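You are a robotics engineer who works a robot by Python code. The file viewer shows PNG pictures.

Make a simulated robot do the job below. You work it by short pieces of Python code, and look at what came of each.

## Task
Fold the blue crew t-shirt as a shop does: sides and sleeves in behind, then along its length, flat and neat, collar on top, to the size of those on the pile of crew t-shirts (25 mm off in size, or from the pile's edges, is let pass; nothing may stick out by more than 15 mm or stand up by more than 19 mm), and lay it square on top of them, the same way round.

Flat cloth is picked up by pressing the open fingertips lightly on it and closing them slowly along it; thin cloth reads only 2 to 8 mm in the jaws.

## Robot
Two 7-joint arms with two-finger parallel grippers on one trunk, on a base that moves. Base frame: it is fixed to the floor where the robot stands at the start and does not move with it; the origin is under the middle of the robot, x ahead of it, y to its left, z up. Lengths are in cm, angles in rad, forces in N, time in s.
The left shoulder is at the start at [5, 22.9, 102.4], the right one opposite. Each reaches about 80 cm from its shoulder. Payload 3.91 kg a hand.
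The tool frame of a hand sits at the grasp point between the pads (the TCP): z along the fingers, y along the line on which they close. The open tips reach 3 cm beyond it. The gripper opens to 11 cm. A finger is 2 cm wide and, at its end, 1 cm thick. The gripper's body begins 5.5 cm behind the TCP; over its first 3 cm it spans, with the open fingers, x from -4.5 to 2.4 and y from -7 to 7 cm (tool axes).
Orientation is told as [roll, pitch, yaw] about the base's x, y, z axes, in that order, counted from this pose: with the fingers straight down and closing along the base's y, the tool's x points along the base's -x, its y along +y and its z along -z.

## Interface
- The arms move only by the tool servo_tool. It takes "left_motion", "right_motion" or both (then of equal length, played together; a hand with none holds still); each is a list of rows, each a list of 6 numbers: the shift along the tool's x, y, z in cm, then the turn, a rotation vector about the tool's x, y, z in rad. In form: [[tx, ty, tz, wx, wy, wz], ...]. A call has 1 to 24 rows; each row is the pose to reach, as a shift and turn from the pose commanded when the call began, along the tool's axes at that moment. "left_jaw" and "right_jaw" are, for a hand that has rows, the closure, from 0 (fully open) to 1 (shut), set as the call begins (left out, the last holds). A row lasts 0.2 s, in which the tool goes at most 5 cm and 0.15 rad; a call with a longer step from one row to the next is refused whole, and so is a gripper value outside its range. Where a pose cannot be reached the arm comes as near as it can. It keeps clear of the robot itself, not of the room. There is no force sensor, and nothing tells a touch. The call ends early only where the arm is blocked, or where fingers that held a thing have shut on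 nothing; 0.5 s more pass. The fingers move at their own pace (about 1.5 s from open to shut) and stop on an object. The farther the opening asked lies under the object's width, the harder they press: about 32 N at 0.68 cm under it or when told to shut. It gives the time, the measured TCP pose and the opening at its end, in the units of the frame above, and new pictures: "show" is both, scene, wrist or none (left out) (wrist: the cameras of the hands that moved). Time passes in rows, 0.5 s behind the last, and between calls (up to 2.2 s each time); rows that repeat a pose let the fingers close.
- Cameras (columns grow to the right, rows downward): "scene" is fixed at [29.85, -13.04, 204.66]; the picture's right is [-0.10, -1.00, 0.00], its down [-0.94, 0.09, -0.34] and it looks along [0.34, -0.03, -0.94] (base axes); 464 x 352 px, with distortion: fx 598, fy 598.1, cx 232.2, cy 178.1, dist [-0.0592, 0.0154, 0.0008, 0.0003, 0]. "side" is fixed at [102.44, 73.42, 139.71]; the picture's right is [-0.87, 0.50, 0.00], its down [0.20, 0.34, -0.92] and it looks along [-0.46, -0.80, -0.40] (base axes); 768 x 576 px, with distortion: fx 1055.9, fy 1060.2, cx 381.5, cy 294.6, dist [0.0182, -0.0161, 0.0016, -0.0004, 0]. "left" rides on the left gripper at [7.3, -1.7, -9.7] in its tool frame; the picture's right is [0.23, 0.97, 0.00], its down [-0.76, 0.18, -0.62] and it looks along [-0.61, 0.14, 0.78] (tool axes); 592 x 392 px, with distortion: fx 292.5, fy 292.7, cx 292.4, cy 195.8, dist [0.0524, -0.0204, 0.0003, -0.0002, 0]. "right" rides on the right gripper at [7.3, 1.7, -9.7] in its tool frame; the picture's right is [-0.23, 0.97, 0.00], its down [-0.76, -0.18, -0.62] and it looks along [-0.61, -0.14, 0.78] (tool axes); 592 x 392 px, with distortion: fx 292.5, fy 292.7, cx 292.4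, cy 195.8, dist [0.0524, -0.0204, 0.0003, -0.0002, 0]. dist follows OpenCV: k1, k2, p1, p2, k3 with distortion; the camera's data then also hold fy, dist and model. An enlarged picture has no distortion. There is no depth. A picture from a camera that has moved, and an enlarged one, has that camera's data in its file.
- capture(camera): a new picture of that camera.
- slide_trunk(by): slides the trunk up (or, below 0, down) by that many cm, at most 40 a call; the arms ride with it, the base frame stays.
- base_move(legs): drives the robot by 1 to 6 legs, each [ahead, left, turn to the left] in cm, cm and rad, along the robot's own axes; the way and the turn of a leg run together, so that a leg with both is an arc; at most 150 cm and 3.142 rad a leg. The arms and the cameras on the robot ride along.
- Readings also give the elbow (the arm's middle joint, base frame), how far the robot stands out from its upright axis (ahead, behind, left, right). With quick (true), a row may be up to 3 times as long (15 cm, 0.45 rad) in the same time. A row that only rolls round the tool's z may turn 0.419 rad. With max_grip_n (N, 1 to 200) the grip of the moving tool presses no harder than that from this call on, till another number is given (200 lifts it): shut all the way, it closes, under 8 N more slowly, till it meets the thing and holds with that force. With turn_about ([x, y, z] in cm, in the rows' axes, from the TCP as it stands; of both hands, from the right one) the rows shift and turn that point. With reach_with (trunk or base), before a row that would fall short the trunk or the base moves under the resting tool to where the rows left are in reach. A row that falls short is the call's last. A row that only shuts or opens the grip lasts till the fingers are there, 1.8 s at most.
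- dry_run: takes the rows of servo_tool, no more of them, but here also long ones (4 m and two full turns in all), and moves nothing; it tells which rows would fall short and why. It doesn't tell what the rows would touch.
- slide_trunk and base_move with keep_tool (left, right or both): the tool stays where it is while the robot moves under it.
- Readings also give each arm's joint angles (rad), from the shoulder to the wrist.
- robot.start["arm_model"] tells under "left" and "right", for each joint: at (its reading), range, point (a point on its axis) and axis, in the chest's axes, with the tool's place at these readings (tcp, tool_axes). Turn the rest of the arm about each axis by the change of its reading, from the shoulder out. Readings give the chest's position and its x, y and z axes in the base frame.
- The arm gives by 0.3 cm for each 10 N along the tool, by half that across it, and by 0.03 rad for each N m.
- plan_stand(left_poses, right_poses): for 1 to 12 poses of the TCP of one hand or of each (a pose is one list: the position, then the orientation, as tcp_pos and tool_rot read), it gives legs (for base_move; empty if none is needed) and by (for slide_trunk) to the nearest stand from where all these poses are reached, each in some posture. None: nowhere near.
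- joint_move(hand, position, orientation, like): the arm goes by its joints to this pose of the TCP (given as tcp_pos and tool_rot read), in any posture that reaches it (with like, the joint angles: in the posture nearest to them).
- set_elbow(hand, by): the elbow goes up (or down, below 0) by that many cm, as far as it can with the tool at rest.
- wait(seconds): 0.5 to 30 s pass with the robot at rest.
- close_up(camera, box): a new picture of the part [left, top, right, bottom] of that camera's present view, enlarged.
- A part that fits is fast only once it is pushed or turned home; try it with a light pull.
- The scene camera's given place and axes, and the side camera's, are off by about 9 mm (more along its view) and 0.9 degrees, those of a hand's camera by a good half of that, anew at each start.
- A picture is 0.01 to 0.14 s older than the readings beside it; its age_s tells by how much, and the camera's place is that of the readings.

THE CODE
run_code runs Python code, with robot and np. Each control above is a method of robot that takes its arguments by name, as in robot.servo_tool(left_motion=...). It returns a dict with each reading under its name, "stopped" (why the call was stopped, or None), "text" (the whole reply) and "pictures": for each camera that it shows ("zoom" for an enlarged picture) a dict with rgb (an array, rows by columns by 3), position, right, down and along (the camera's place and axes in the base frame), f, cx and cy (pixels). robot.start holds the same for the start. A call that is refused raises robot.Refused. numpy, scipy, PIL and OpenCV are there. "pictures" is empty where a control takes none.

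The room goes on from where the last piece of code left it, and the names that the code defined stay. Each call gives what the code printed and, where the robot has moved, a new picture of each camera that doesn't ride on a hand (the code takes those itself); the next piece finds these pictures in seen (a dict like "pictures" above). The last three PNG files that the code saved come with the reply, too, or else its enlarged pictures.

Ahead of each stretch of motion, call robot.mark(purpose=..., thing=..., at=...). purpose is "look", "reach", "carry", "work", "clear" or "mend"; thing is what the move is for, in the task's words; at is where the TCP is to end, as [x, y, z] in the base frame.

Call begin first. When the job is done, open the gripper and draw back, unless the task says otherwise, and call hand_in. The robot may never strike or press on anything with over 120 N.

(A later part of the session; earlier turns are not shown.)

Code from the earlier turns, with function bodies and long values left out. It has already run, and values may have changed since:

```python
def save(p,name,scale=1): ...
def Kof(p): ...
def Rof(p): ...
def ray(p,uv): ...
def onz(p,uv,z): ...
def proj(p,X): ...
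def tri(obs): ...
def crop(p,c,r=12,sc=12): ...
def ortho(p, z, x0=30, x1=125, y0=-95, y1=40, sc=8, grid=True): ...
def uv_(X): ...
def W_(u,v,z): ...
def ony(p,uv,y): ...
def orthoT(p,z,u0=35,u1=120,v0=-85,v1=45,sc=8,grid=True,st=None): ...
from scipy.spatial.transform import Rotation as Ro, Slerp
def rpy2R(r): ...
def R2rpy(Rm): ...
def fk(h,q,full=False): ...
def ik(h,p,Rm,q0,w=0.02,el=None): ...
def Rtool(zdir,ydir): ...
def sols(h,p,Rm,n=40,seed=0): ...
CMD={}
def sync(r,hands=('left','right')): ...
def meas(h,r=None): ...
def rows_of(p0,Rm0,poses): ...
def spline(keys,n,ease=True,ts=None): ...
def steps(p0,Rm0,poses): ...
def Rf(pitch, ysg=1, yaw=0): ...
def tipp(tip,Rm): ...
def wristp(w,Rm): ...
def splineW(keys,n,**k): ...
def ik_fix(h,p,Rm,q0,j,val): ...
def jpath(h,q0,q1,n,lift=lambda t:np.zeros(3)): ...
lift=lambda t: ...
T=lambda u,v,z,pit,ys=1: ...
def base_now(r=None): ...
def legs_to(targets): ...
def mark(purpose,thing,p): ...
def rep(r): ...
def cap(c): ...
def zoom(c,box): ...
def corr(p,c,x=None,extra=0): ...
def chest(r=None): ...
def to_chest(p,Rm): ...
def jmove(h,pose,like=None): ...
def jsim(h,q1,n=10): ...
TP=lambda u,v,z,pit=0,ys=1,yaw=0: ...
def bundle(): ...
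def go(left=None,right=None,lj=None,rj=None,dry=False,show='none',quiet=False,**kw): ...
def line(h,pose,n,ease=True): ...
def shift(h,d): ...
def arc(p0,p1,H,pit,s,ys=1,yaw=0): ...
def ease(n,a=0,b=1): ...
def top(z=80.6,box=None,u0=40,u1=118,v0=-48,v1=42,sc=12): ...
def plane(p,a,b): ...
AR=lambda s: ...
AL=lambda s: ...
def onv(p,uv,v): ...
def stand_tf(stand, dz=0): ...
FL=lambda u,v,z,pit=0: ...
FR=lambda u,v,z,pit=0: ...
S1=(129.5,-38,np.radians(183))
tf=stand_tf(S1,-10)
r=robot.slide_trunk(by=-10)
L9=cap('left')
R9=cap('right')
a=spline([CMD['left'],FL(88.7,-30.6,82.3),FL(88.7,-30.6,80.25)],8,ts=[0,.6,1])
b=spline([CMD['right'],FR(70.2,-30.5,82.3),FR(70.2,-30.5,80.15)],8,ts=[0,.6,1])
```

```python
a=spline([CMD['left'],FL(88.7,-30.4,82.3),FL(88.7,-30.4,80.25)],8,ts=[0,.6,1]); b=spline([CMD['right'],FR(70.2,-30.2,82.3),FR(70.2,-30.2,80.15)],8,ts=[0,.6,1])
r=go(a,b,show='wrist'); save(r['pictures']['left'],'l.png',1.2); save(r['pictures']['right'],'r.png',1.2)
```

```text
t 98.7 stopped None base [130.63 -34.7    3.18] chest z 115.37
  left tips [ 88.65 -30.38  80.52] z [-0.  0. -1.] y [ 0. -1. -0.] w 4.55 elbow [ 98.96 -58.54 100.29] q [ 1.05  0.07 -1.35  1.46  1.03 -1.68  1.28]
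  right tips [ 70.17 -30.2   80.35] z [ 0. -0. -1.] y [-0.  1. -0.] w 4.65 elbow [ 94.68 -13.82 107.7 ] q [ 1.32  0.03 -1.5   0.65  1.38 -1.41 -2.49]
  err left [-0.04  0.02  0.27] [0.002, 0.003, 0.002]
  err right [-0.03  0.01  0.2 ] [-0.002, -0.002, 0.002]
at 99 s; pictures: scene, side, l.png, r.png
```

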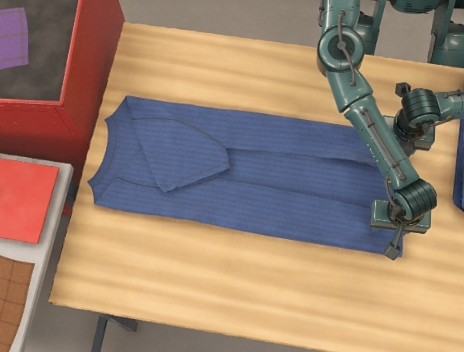

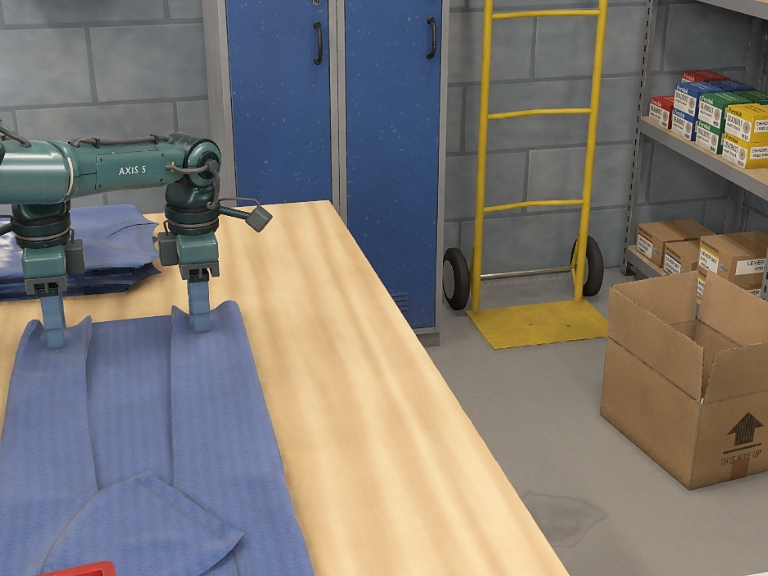

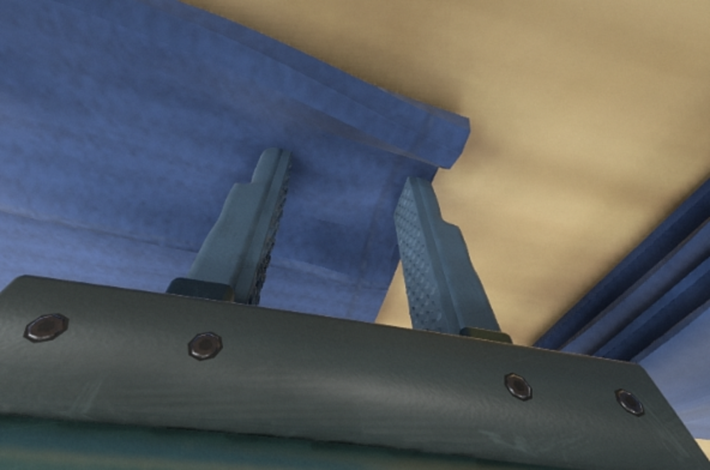

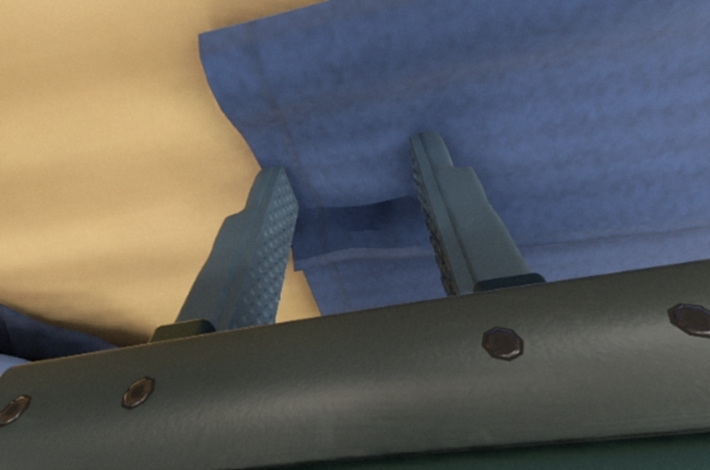

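```python
for w in (3.4,2.2):
    r=go([shift('left',[0,.6,0])],[shift('right',[0,.6,0])],lj=w,rj=w,quiet=True); print(r['left_width'],r['right_width'])
save(cap('left'),'l.png',1.2); save(cap('right'),'r.png',1.2)
save(zoom('side',[0,270,260,400]),'z1.png',1.4)
```

```text
err left [ 0.   -0.03  0.27] [-0.003, 0.005, 0.002]
  err right [ 0.   -0.1   0.23] [-0.007, 0.003, 0.004]
3.22 3.25
  err left [-0.01  0.03  0.29] [-0.005, -0.0, 0.002]
  err right [-0.05 -0.08  0.22] [-0.005, 0.001, -0.003]
2.03 2.03
at 101 s; pictures: scene, side, l.png, r.png, z1.png
```

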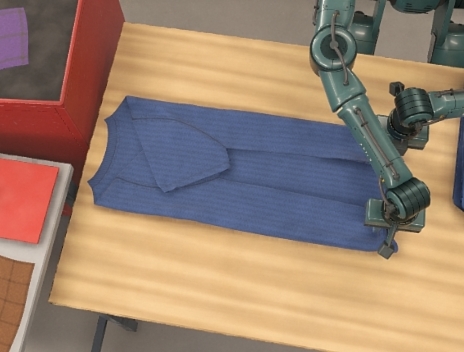

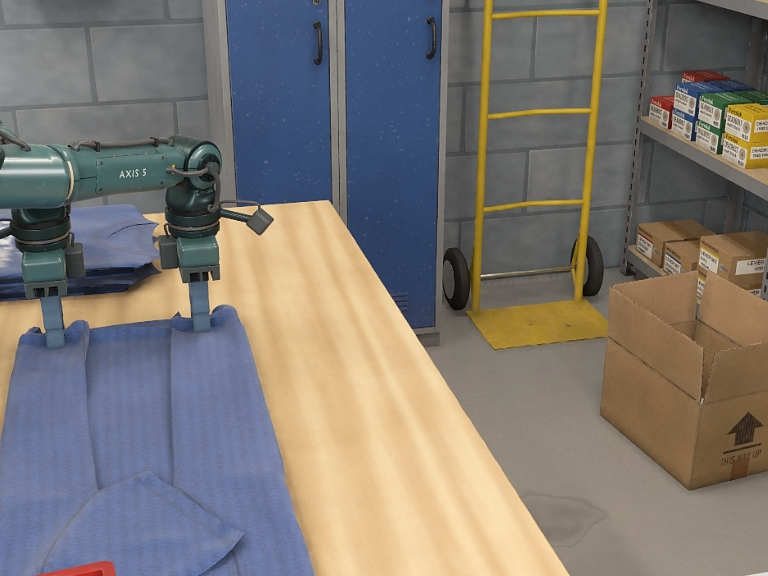

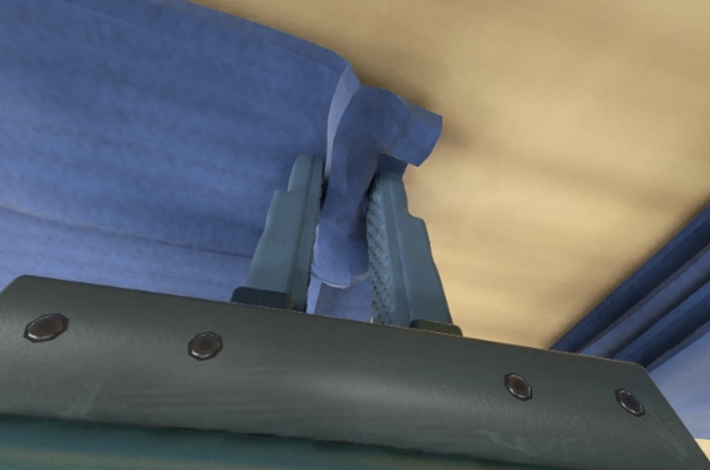

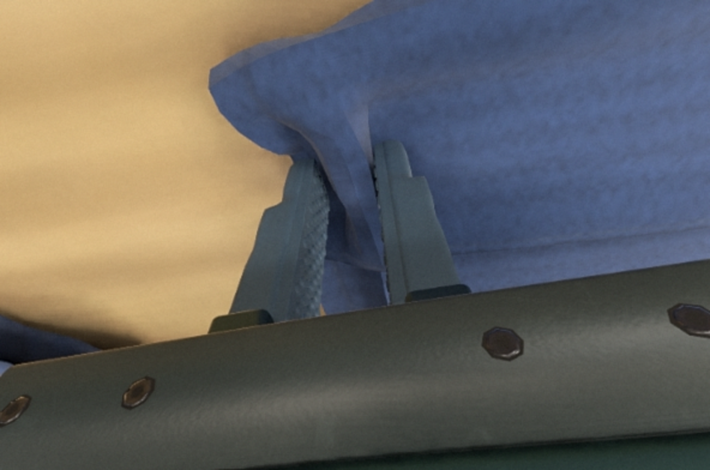

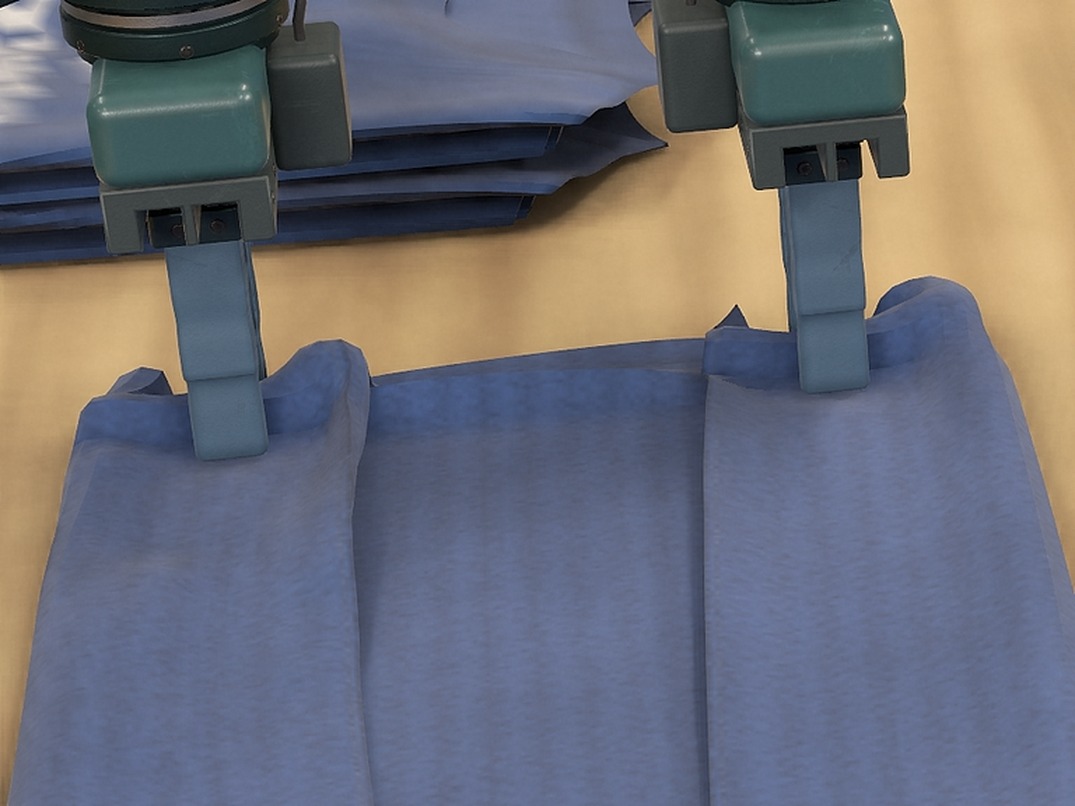

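```python
r=go([shift('left',[0,.4,0])]*3,[shift('right',[0,.4,0])]*3,lj=0,rj=0,max_grip_n=18)
```

```text
t 102.3 stopped None base [130.63 -34.7    3.18] chest z 115.36
  left tips [ 88.68 -28.76  80.51] z [-0.  0. -1.] y [-0. -1. -0.] w 0.86 elbow [ 98.95 -56.99 100.41] q [ 1.05  0.01 -1.35  1.41  1.02 -1.67  1.28]
  right tips [ 70.16 -28.75  80.41] z [-0. -0. -1.] y [-0.01  1.   -0.  ] w 0.47 elbow [ 94.65 -12.17 107.61] q [ 1.31  0.09 -1.5   0.71  1.37 -1.41 -2.48]
  err left [-0.01  0.03  0.26] [0.003, 0.002, -0.0]
  err right [-0.03 -0.14  0.26] [-0.002, 0.002, 0.006]
at 103 s; pictures: scene, side
```

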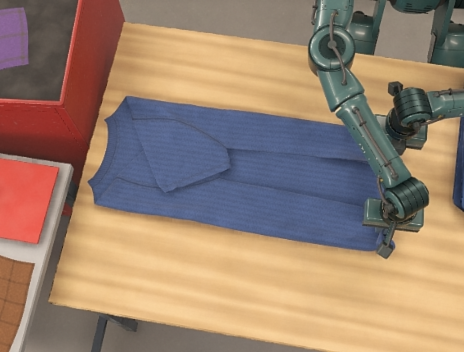

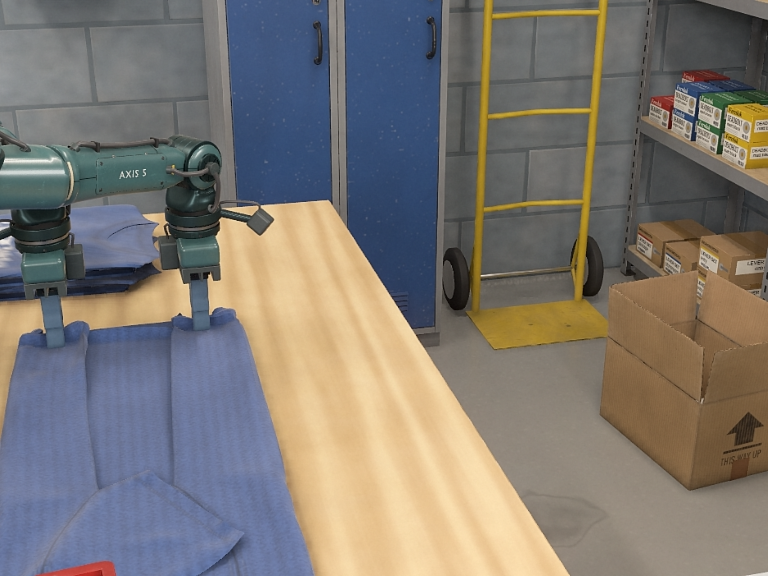

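```python
a=spline([CMD['left'],FL(88.7,-25.5,85),FL(88.6,-17,93)],10); b=spline([CMD['right'],FR(70.2,-25.4,85),FR(70.1,-16.9,93)],10)
t=go(a,b,dry=True)
if 'every' in t:
    mark('work','hem of the blue crew t-shirt',[79.5,24,86])
    r=go(a,b,show='wrist'); save(r['pictures']['left'],'l.png',1.2); save(r['pictures']['right'],'r.png',1.2)
    save(zoom('side',[0,200,300,440]),'z1.png',1.4)
```

```text
every row is in reach {'left': array([2.07, 0.  ]), 'right': array([2.07, 0.  ])}
t 105.5 stopped None base [130.63 -34.7    3.18] chest z 115.41
  left tips [ 88.64 -16.96  92.98] z [-0. -0. -1.] y [-0. -1.  0.] w 0.83 elbow [ 98.14 -45.09 110.79] q [ 1.39 -0.38 -1.33  1.    1.26 -1.74  1.31]
  right tips [ 70.08 -16.93  92.92] z [-0. -0. -1.] y [ 0.  1. -0.] w 0.47 elbow [ 95.68  -1.1  113.5 ] q [ 1.5   0.45 -1.44  1.05  1.46 -1.62 -2.52]
  err left [ 0.05  0.05 -0.02] [-0.003, 0.002, -0.003]
  err right [-0.01 -0.03 -0.08] [-0.002, 0.002, -0.003]
at 106 s; pictures: scene, side, l.png, r.png, z1.png
```

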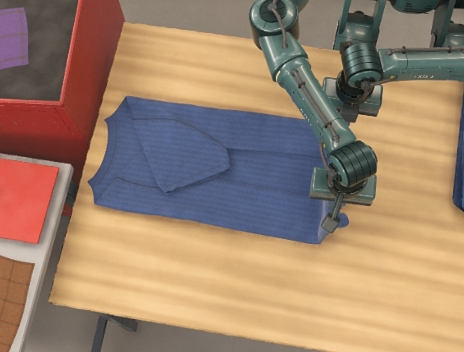

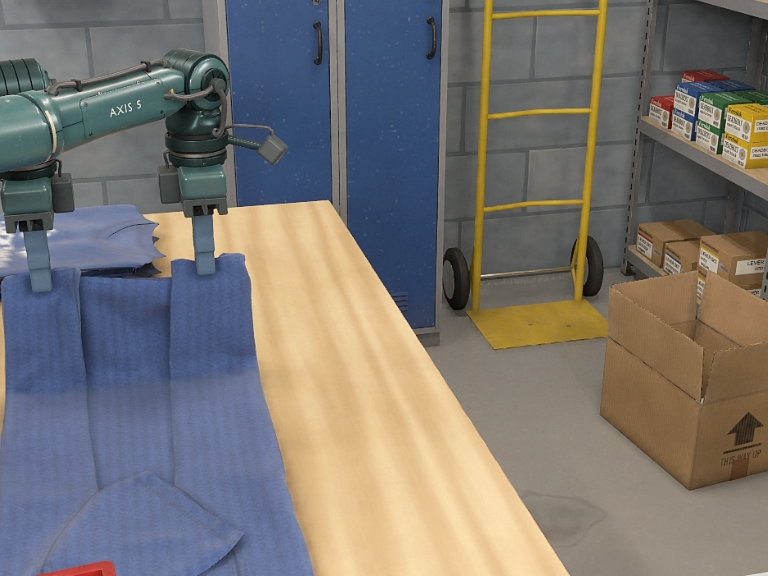

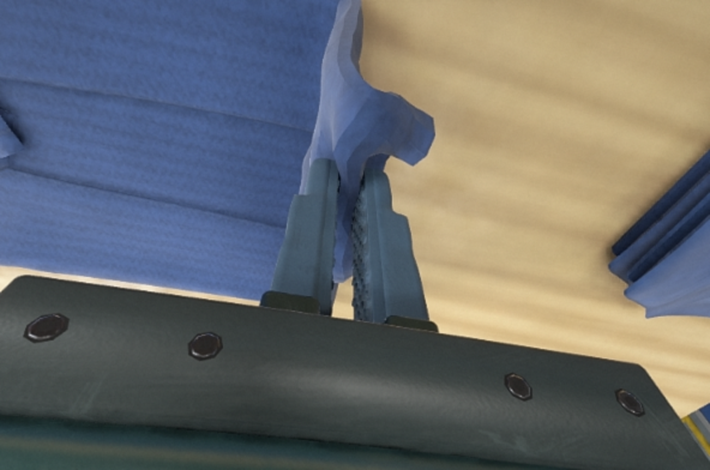

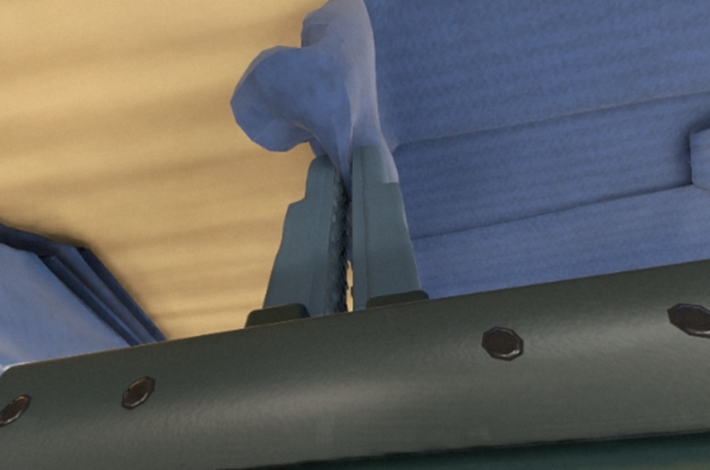

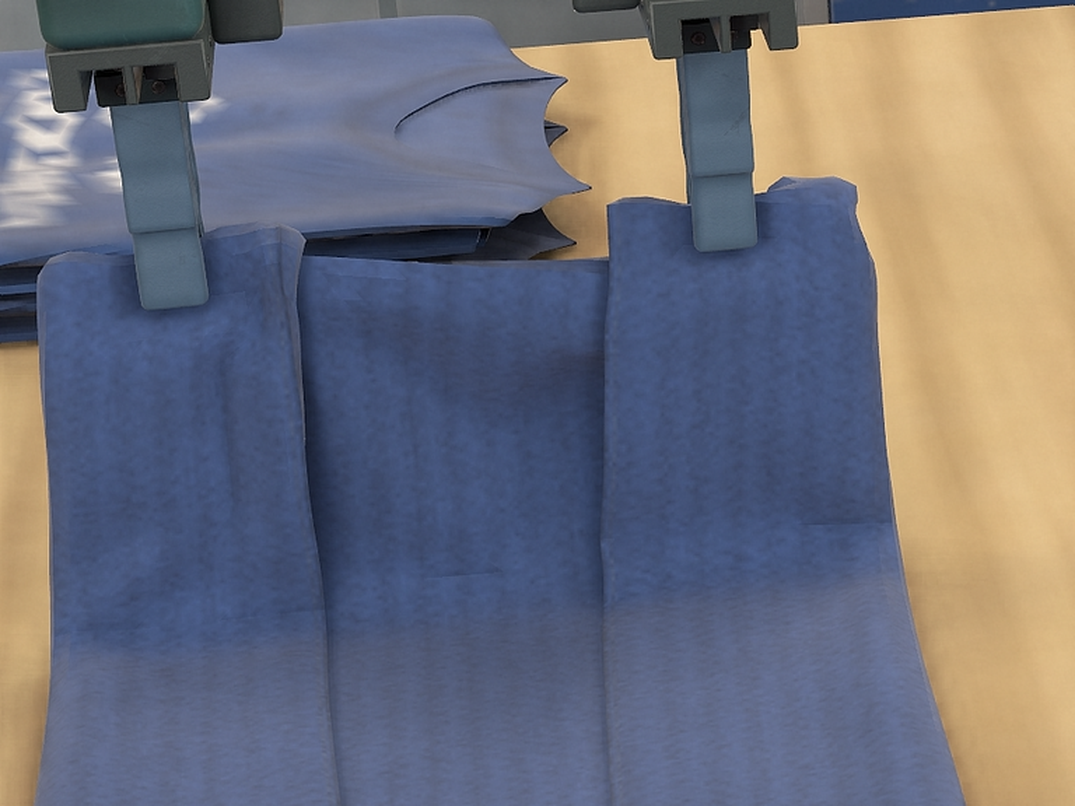

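```python
u,v,h=base_now()
r=robot.base_move(legs=legs_to([(u+.4,v+28,h)])); sync(r); rep(r)
save(top(81.2),'o.png')
```

```text
t 109.0 stopped None base [130.92  -6.36   3.18] chest z 115.4
  left tips [88.96 11.12 92.91] z [-0. -0. -1.] y [ 0. -1.  0.] w 0.78 elbow [ 98.62 -17.   110.69] q [ 1.39 -0.38 -1.33  1.    1.26 -1.73  1.31]
  right tips [70.45 11.11 92.9 ] z [-0. -0. -1.] y [ 0.  1. -0.] w 0.47 elbow [ 95.97  27.02 113.5 ] q [ 1.49  0.45 -1.44  1.05  1.46 -1.62 -2.52]
at 109 s; pictures: scene, side, o.png
```

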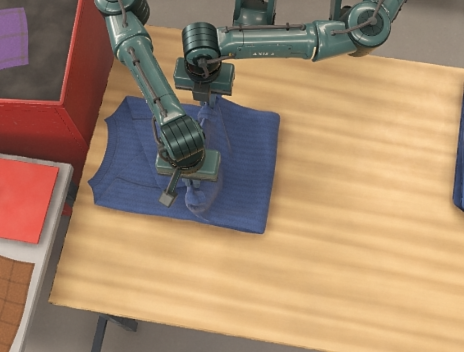

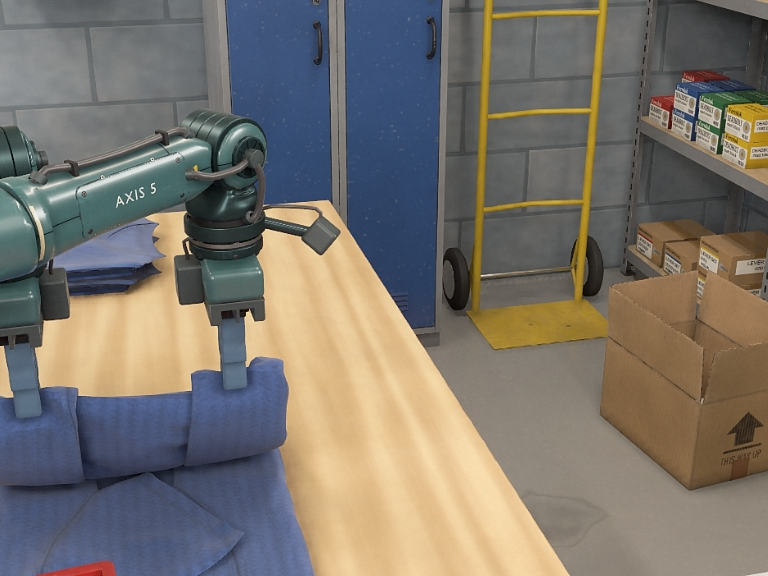

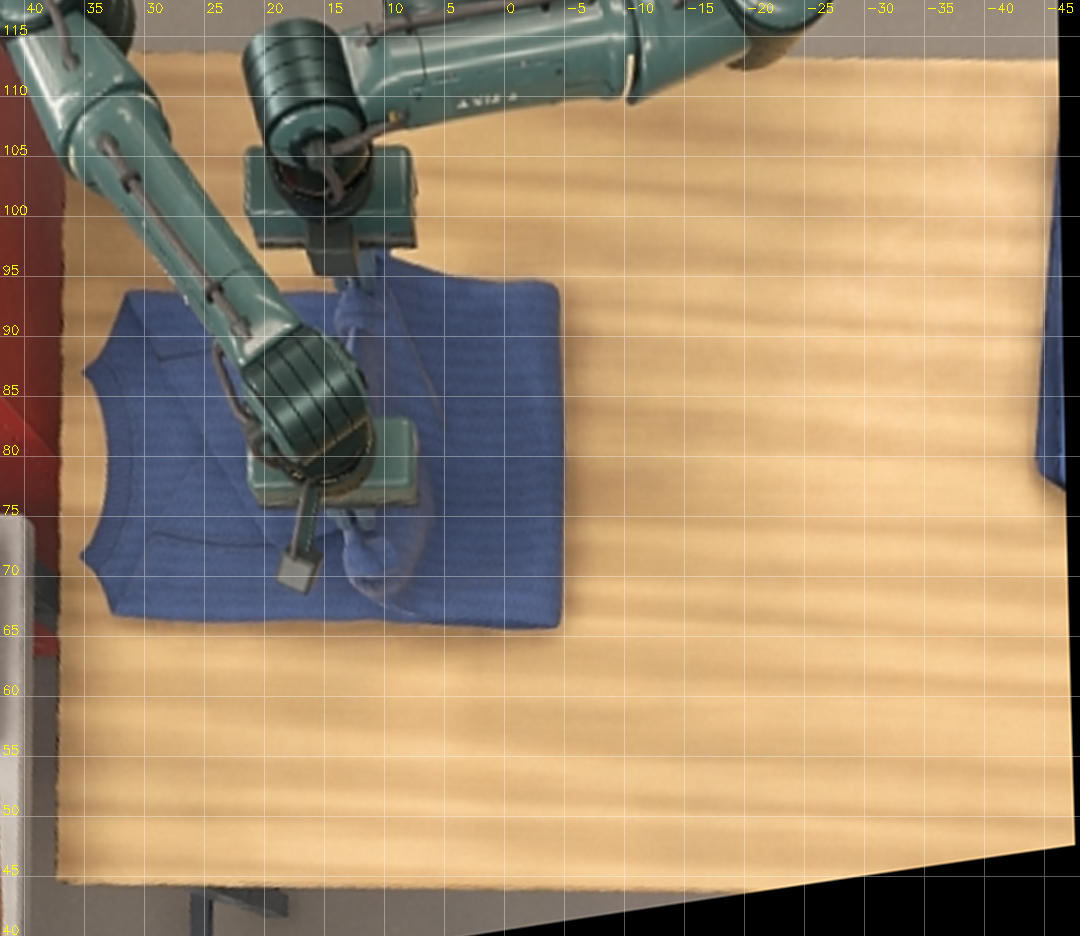

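```python
u,v,h=base_now()
r=robot.base_move(legs=legs_to([(u+.2,v+11.5,h)]),keep_tool='both'); sync(r); rep(r)
a=spline([CMD['left'],FL(89.2,19,89,-4),FL(89.5,24.5,84.3,-8)],9); b=spline([CMD['right'],FR(70.8,19,89,-4),FR(71.1,24.5,84.3,-8)],9)
t=go(a+[FL(89.5,26.5,83.3,0)],b+[FR(71.1,26.5,83.3,0)],dry=True)
```

```text
t 111.9 stopped None base [131.38   5.46   3.18] chest z 115.42
  left tips [89.05 11.26 92.9 ] z [-0.01 -0.   -1.  ] y [ 0. -1.  0.] w 0.78 elbow [ 96.77 -16.99 108.1 ] q [ 1.31  0.   -1.29  1.49  1.27 -1.82  1.38]
  right tips [70.51 11.28 92.91] z [-0. -0. -1.] y [ 0.  1. -0.] w 0.47 elbow [ 94.31  29.7  113.41] q [ 1.5   0.15 -1.42  0.85  1.42 -1.62 -2.42]
left hand would fall short: row 7, 8, 9, 10 (row 7: joint 2 at its end (1 is at the shoulder); short by 1.1 cm and 0.017 rad; no clear posture reaches the last pose from here; it does with the base 0.0 cm ahead and -10.0 to the left; it does with the tool turned by [0.244, -0.07, 0.0] rad about the base axes; with reach_with the robot looks for a place from which the rows are in reach) {'left': array([2.13, 0.14]), 'right': array([2.13, 0.14])}
at 112 s; pictures: scene, side
```

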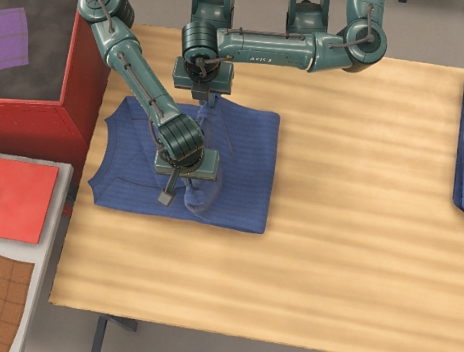

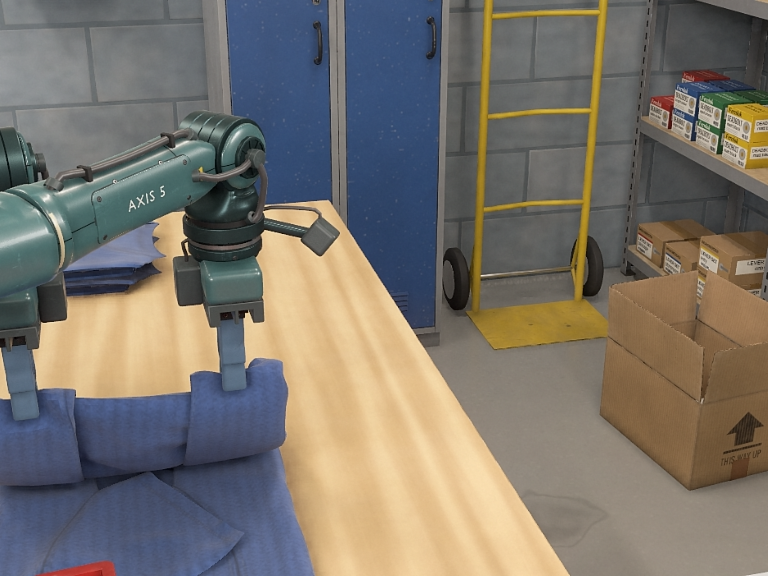

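```python
a=spline([CMD['left'],FL(89.3,19,89.3,3),FL(89.6,25,84.3,12)],10); b=spline([CMD['right'],FR(70.8,19,89.3,3),FR(71.1,25,84.3,12)],10)
t=go(a+[FL(89.6,27,83.4,18),FL(89.6,33,83.2,36)],b+[FR(71.1,27,83.4,18),FR(71.1,33,83.2,36)],dry=True)
if 'every' in t:
    r=go(a,b,show='wrist'); save(r['pictures']['left'],'l.png',1.2); save(r['pictures']['right'],'r.png',1.2); save(top(81.3),'o.png')
```

```text
every row is in reach {'left': array([5.2 , 0.31]), 'right': array([5.2 , 0.31])}
t 114.5 stopped None base [131.37   5.46   3.18] chest z 115.43
  left tips [89.57 25.   84.26] z [ 0.    0.2  -0.98] y [ 0.   -0.98 -0.2 ] w 0.78 elbow [ 99.37  -7.9  104.82] q [ 1.19 -0.29 -1.4   1.08  1.17 -1.44  1.29]
  right tips [71.17 24.97 84.26] z [ 0.    0.21 -0.98] y [-0.    0.98  0.21] w 0.47 elbow [ 96.05  36.69 109.69] q [ 1.37  0.38 -1.52  0.99  1.26 -1.58 -2.49]
  err left [-0.04  0.01 -0.03] [-0.003, -0.004, 0.002]
  err right [ 0.06 -0.03 -0.04] [0.001, -0.002, 0.002]
at 115 s; pictures: scene, side, l.png, r.png, o.png
```

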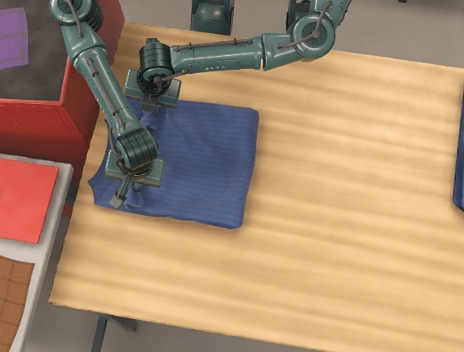

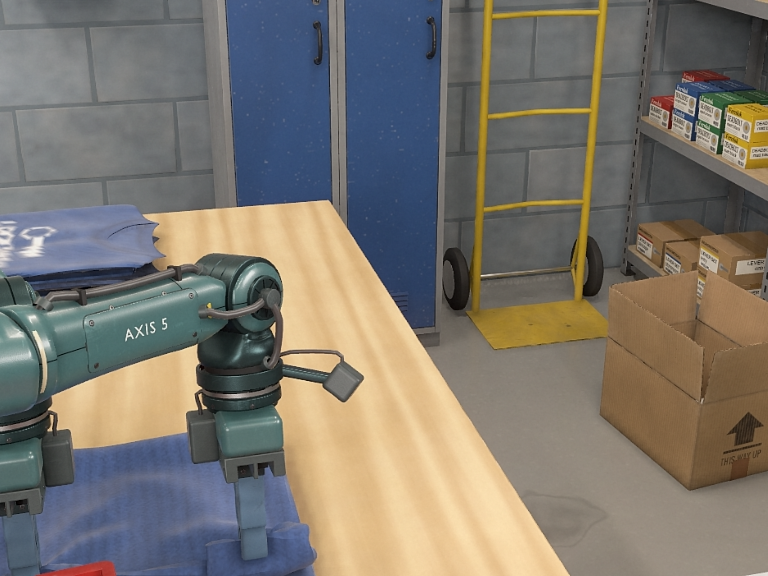

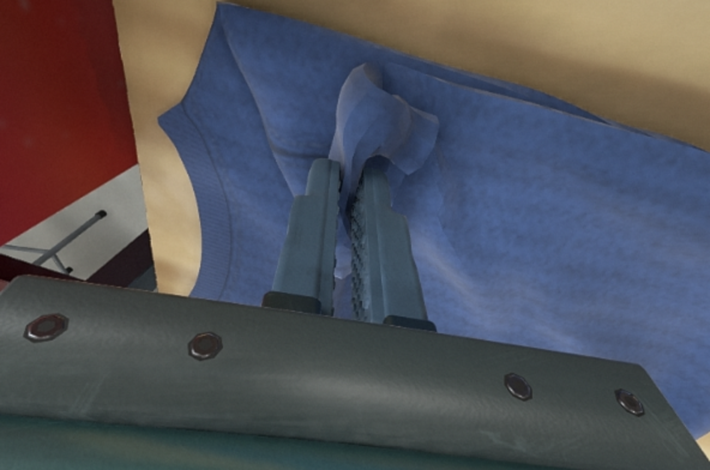

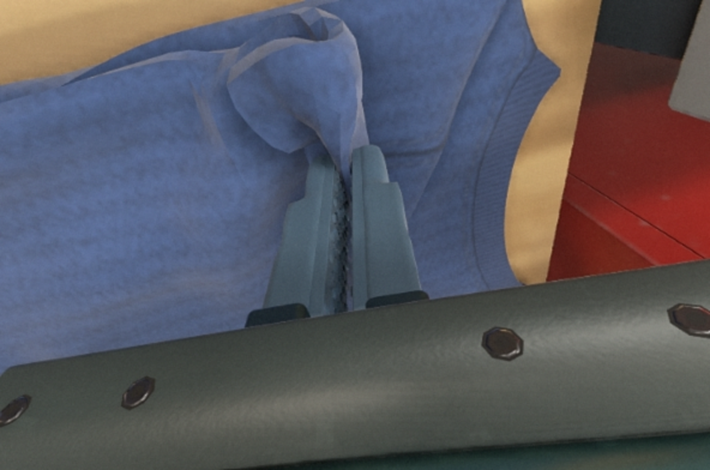

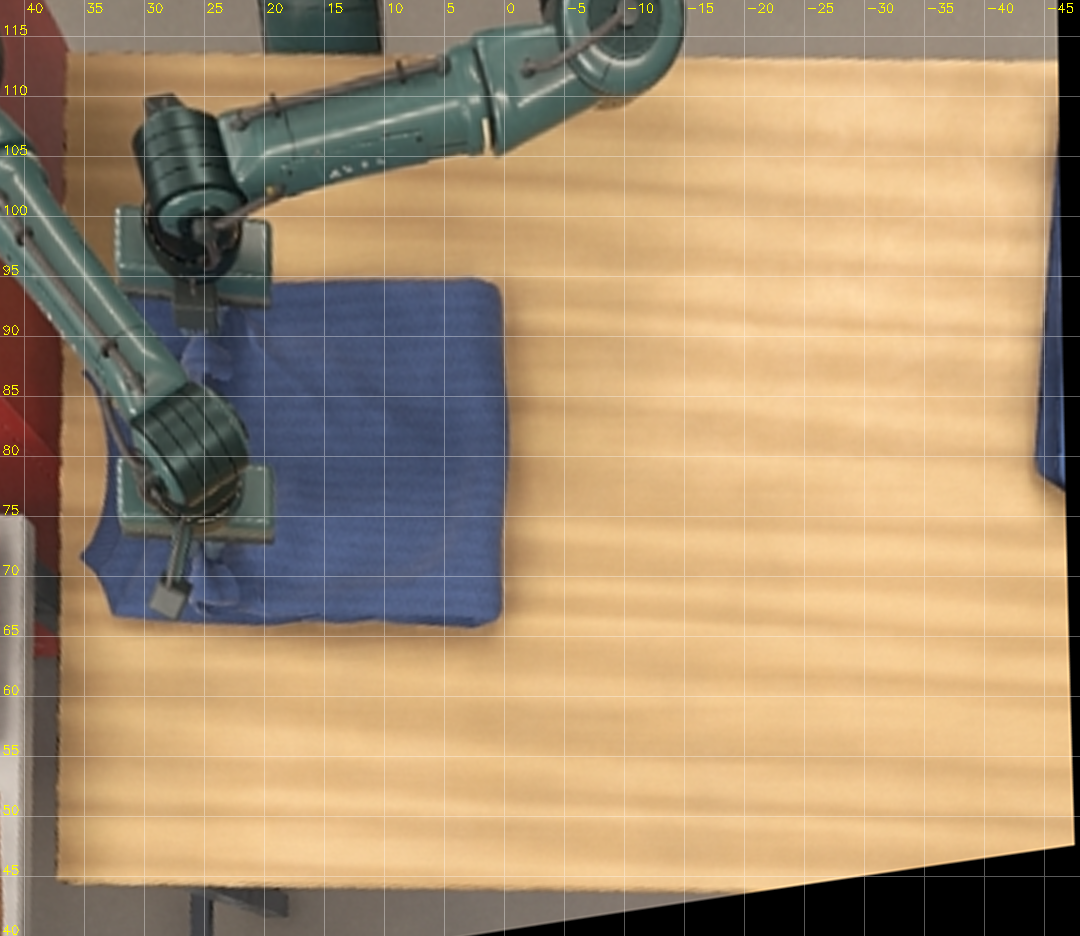

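```python
r=go(line('left',FL(89.6,24.6,83.1,10),3),line('right',FR(71.1,24.6,83.1,10),3),quiet=True)
mark('clear','hem of the blue crew t-shirt',[80,30,90])
r=go(line('left',FL(89.6,25.4,83.7,12),3),line('right',FR(71.1,25.4,83.7,12),3),lj=6.5,rj=6.5,show='wrist')
save(r['pictures']['left'],'l.png',1.4); save(r['pictures']['right'],'r.png',1.4); save(top(81.3),'o.png')
```

```text
err left [-0.06  0.01  0.03] [0.001, 0.002, 0.002]
  err right [ 0.02 -0.02  0.01] [0.001, -0.0, -0.0]
t 116.5 stopped None base [131.37   5.46   3.18] chest z 115.43
  left tips [89.5  25.39 83.73] z [-0.    0.21 -0.98] y [ 0.   -0.98 -0.21] w 6.45 elbow [ 99.68  -7.49 104.6 ] q [ 1.18 -0.31 -1.41  1.06  1.16 -1.42  1.29]
  right tips [71.06 25.4  83.64] z [ 0.    0.21 -0.98] y [-0.    0.98  0.21] w 6.5 elbow [ 96.13  36.82 109.4 ] q [ 1.36  0.39 -1.52  0.98  1.26 -1.57 -2.5 ]
  err left [-0.09 -0.    0.04] [-0.001, 0.002, 0.002]
  err right [-0.04  0.   -0.06] [-0.0, -0.002, 0.001]
at 117 s; pictures: scene, side, l.png, r.png, o.png
```

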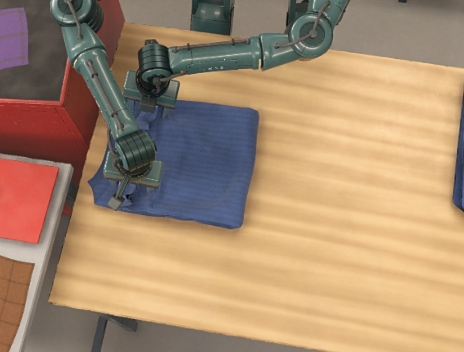

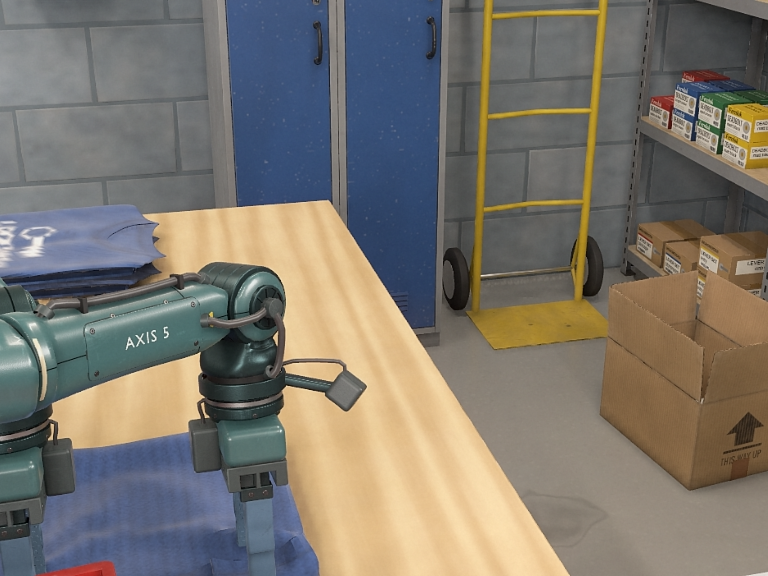

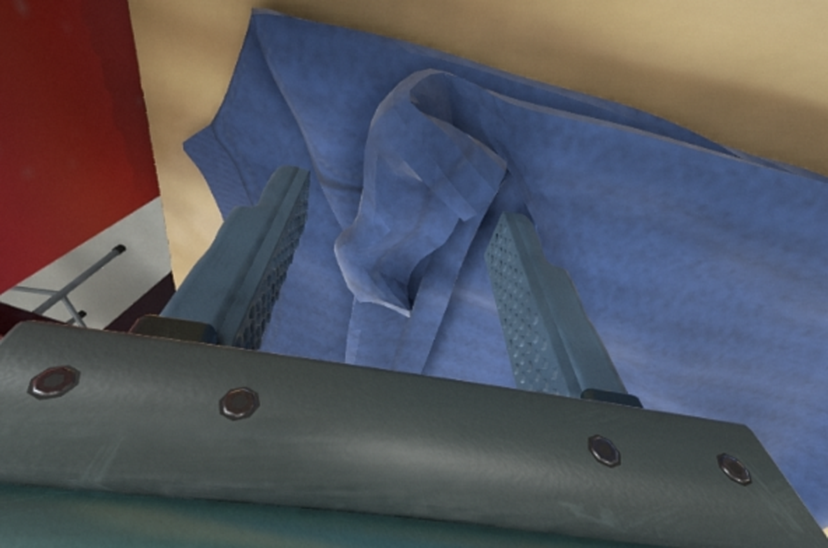

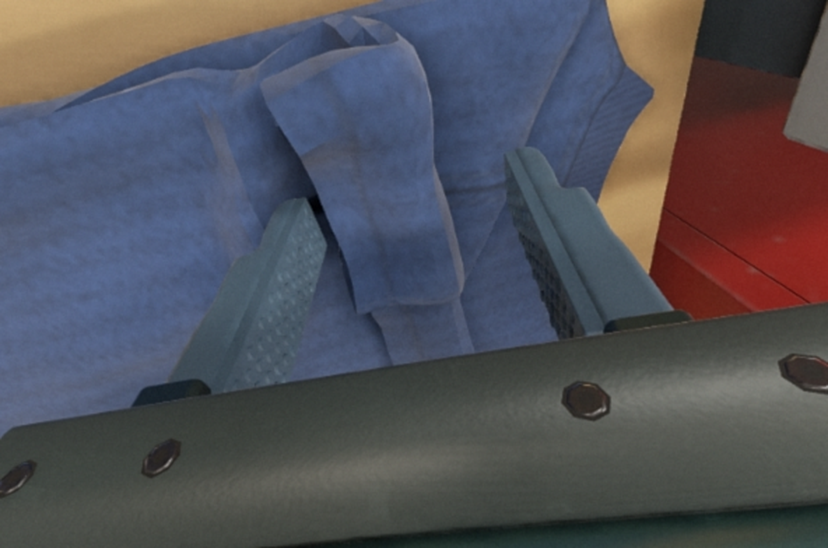

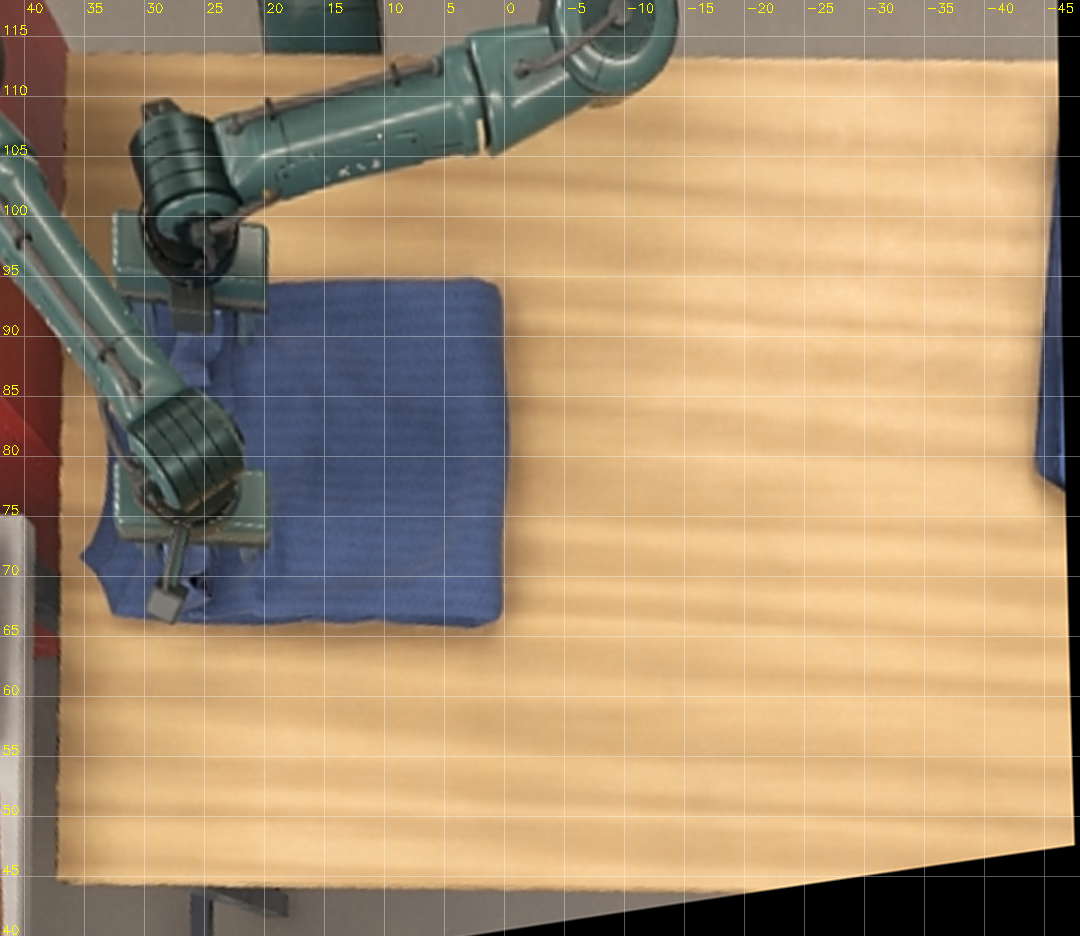

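```python
Zs=zoom('side',[170,470,330,576]); save(Zs,'z1.png',1.4)
Zc=zoom('scene',[80,90,190,230]); save(Zc,'z2.png',2.4)
Rq=corr(r['pictures']['right'],'right'); Lq=corr(r['pictures']['left'],'left')
for z in (83,84,85):
    print(z,'R',[uv_(onz(Rq,np.array(q)/1.4,z))[:2] for q in [(262,82),(318,185),(360,310),(435,170)]],'L',[uv_(onz(Lq,np.array(q)/1.4,z))[:2] for q in [(508,163),(470,220),(410,315),(360,190)]])
```

```text
83 R [array([66.53, 22.39]), array([69.82, 22.72]), array([75.54, 22.35]), array([70.57, 26.62])] L [array([92.05, 22.7 ]), array([89.63, 23.21]), array([84.2 , 24.23]), array([89.46, 27.44])]
84 R [array([66.36, 22.55]), array([69.4 , 22.85]), array([74.67, 22.5 ]), array([70.09, 26.45])] L [array([92.4 , 22.83]), array([90.16, 23.3 ]), array([85.12, 24.24]), array([90.  , 27.22])]
85 R [array([66.19, 22.7 ]), array([68.97, 22.98]), array([73.81, 22.66]), array([69.6 , 26.27])] L [array([92.75, 22.95]), array([90.69, 23.39]), array([86.05, 24.25]), array([90.54, 26.99])]
at 117 s; pictures: z1.png, z2.png
```

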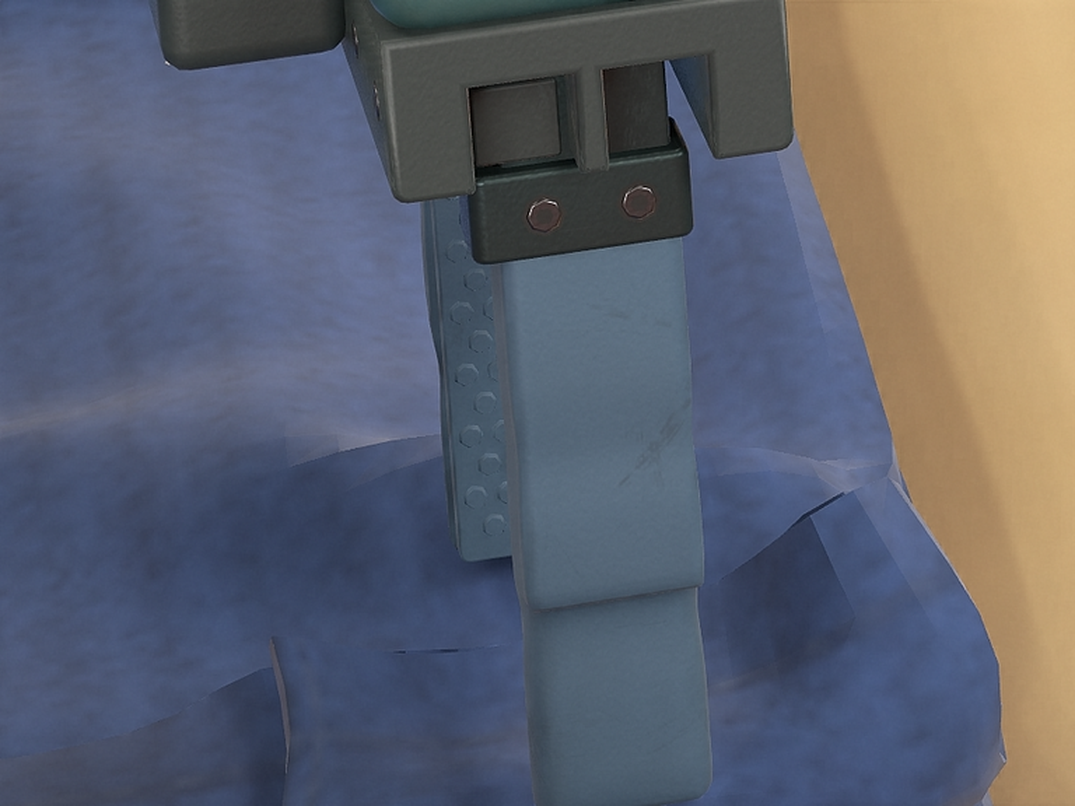

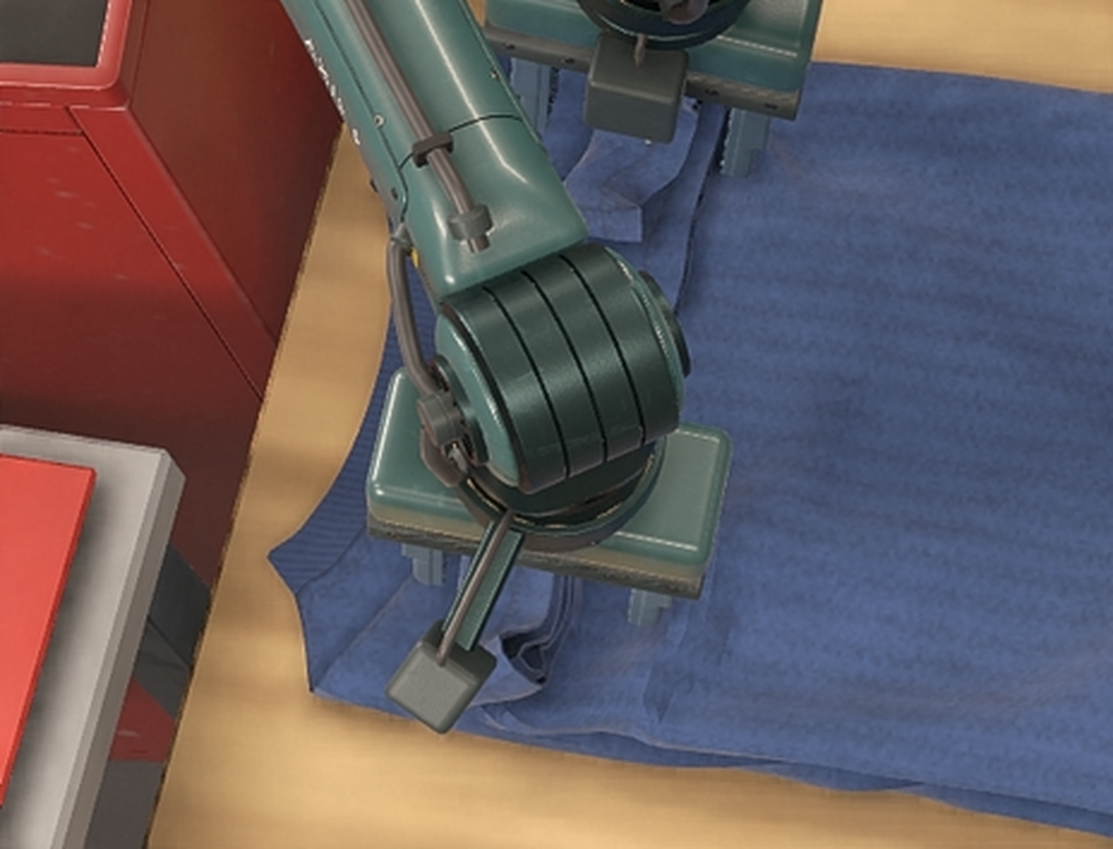

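```python
def rear(F,u,v,z,t,w=6.5): return F(u,v+w/2*np.cos(np.radians(t)),z+w/2*np.sin(np.radians(t)),t)
def brush(h,F,u): return spline([CMD[h],rear(F,u,24.6,83.4,22),rear(F,u,27,83.6,31),rear(F,u,29.2,83.2,37)],12)
a=brush('left',FL,89.6); b=brush('right',FR,71.0)
t=go(a,b,dry=True)
if 'every' in t:
    mark('work','hem of the blue crew t-shirt',[80,30,87])
    r=go(a,b,show='wrist'); save(r['pictures']['left'],'l.png',1.4); save(r['pictures']['right'],'r.png',1.4); save(top(81.3),'o.png')
```

```text
every row is in reach {'left': array([0.57, 0.04]), 'right': array([0.57, 0.04])}
t 120.3 stopped None base [131.37   5.46   3.18] chest z 115.33
  left tips [89.57 31.77 85.19] z [-0.   0.6 -0.8] y [ 0.  -0.8 -0.6] w 6.45 elbow [100.8   -9.27 100.89] q [ 1.04 -0.25 -1.31  1.14  1.16 -1.07  1.2 ]
  right tips [70.97 31.84 85.16] z [ 0.   0.6 -0.8] y [-0.   0.8  0.6] w 6.5 elbow [ 95.31  34.42 110.3 ] q [ 1.42  0.3  -1.74  0.91  1.07 -1.72 -2.47]
  err left [-0.02 -0.01  0.05] [-0.006, 0.002, 0.004]
  err right [-0.03  0.03 -0.  ] [0.003, -0.002, -0.0]
at 121 s; pictures: scene, side, l.png, r.png, o.png
```

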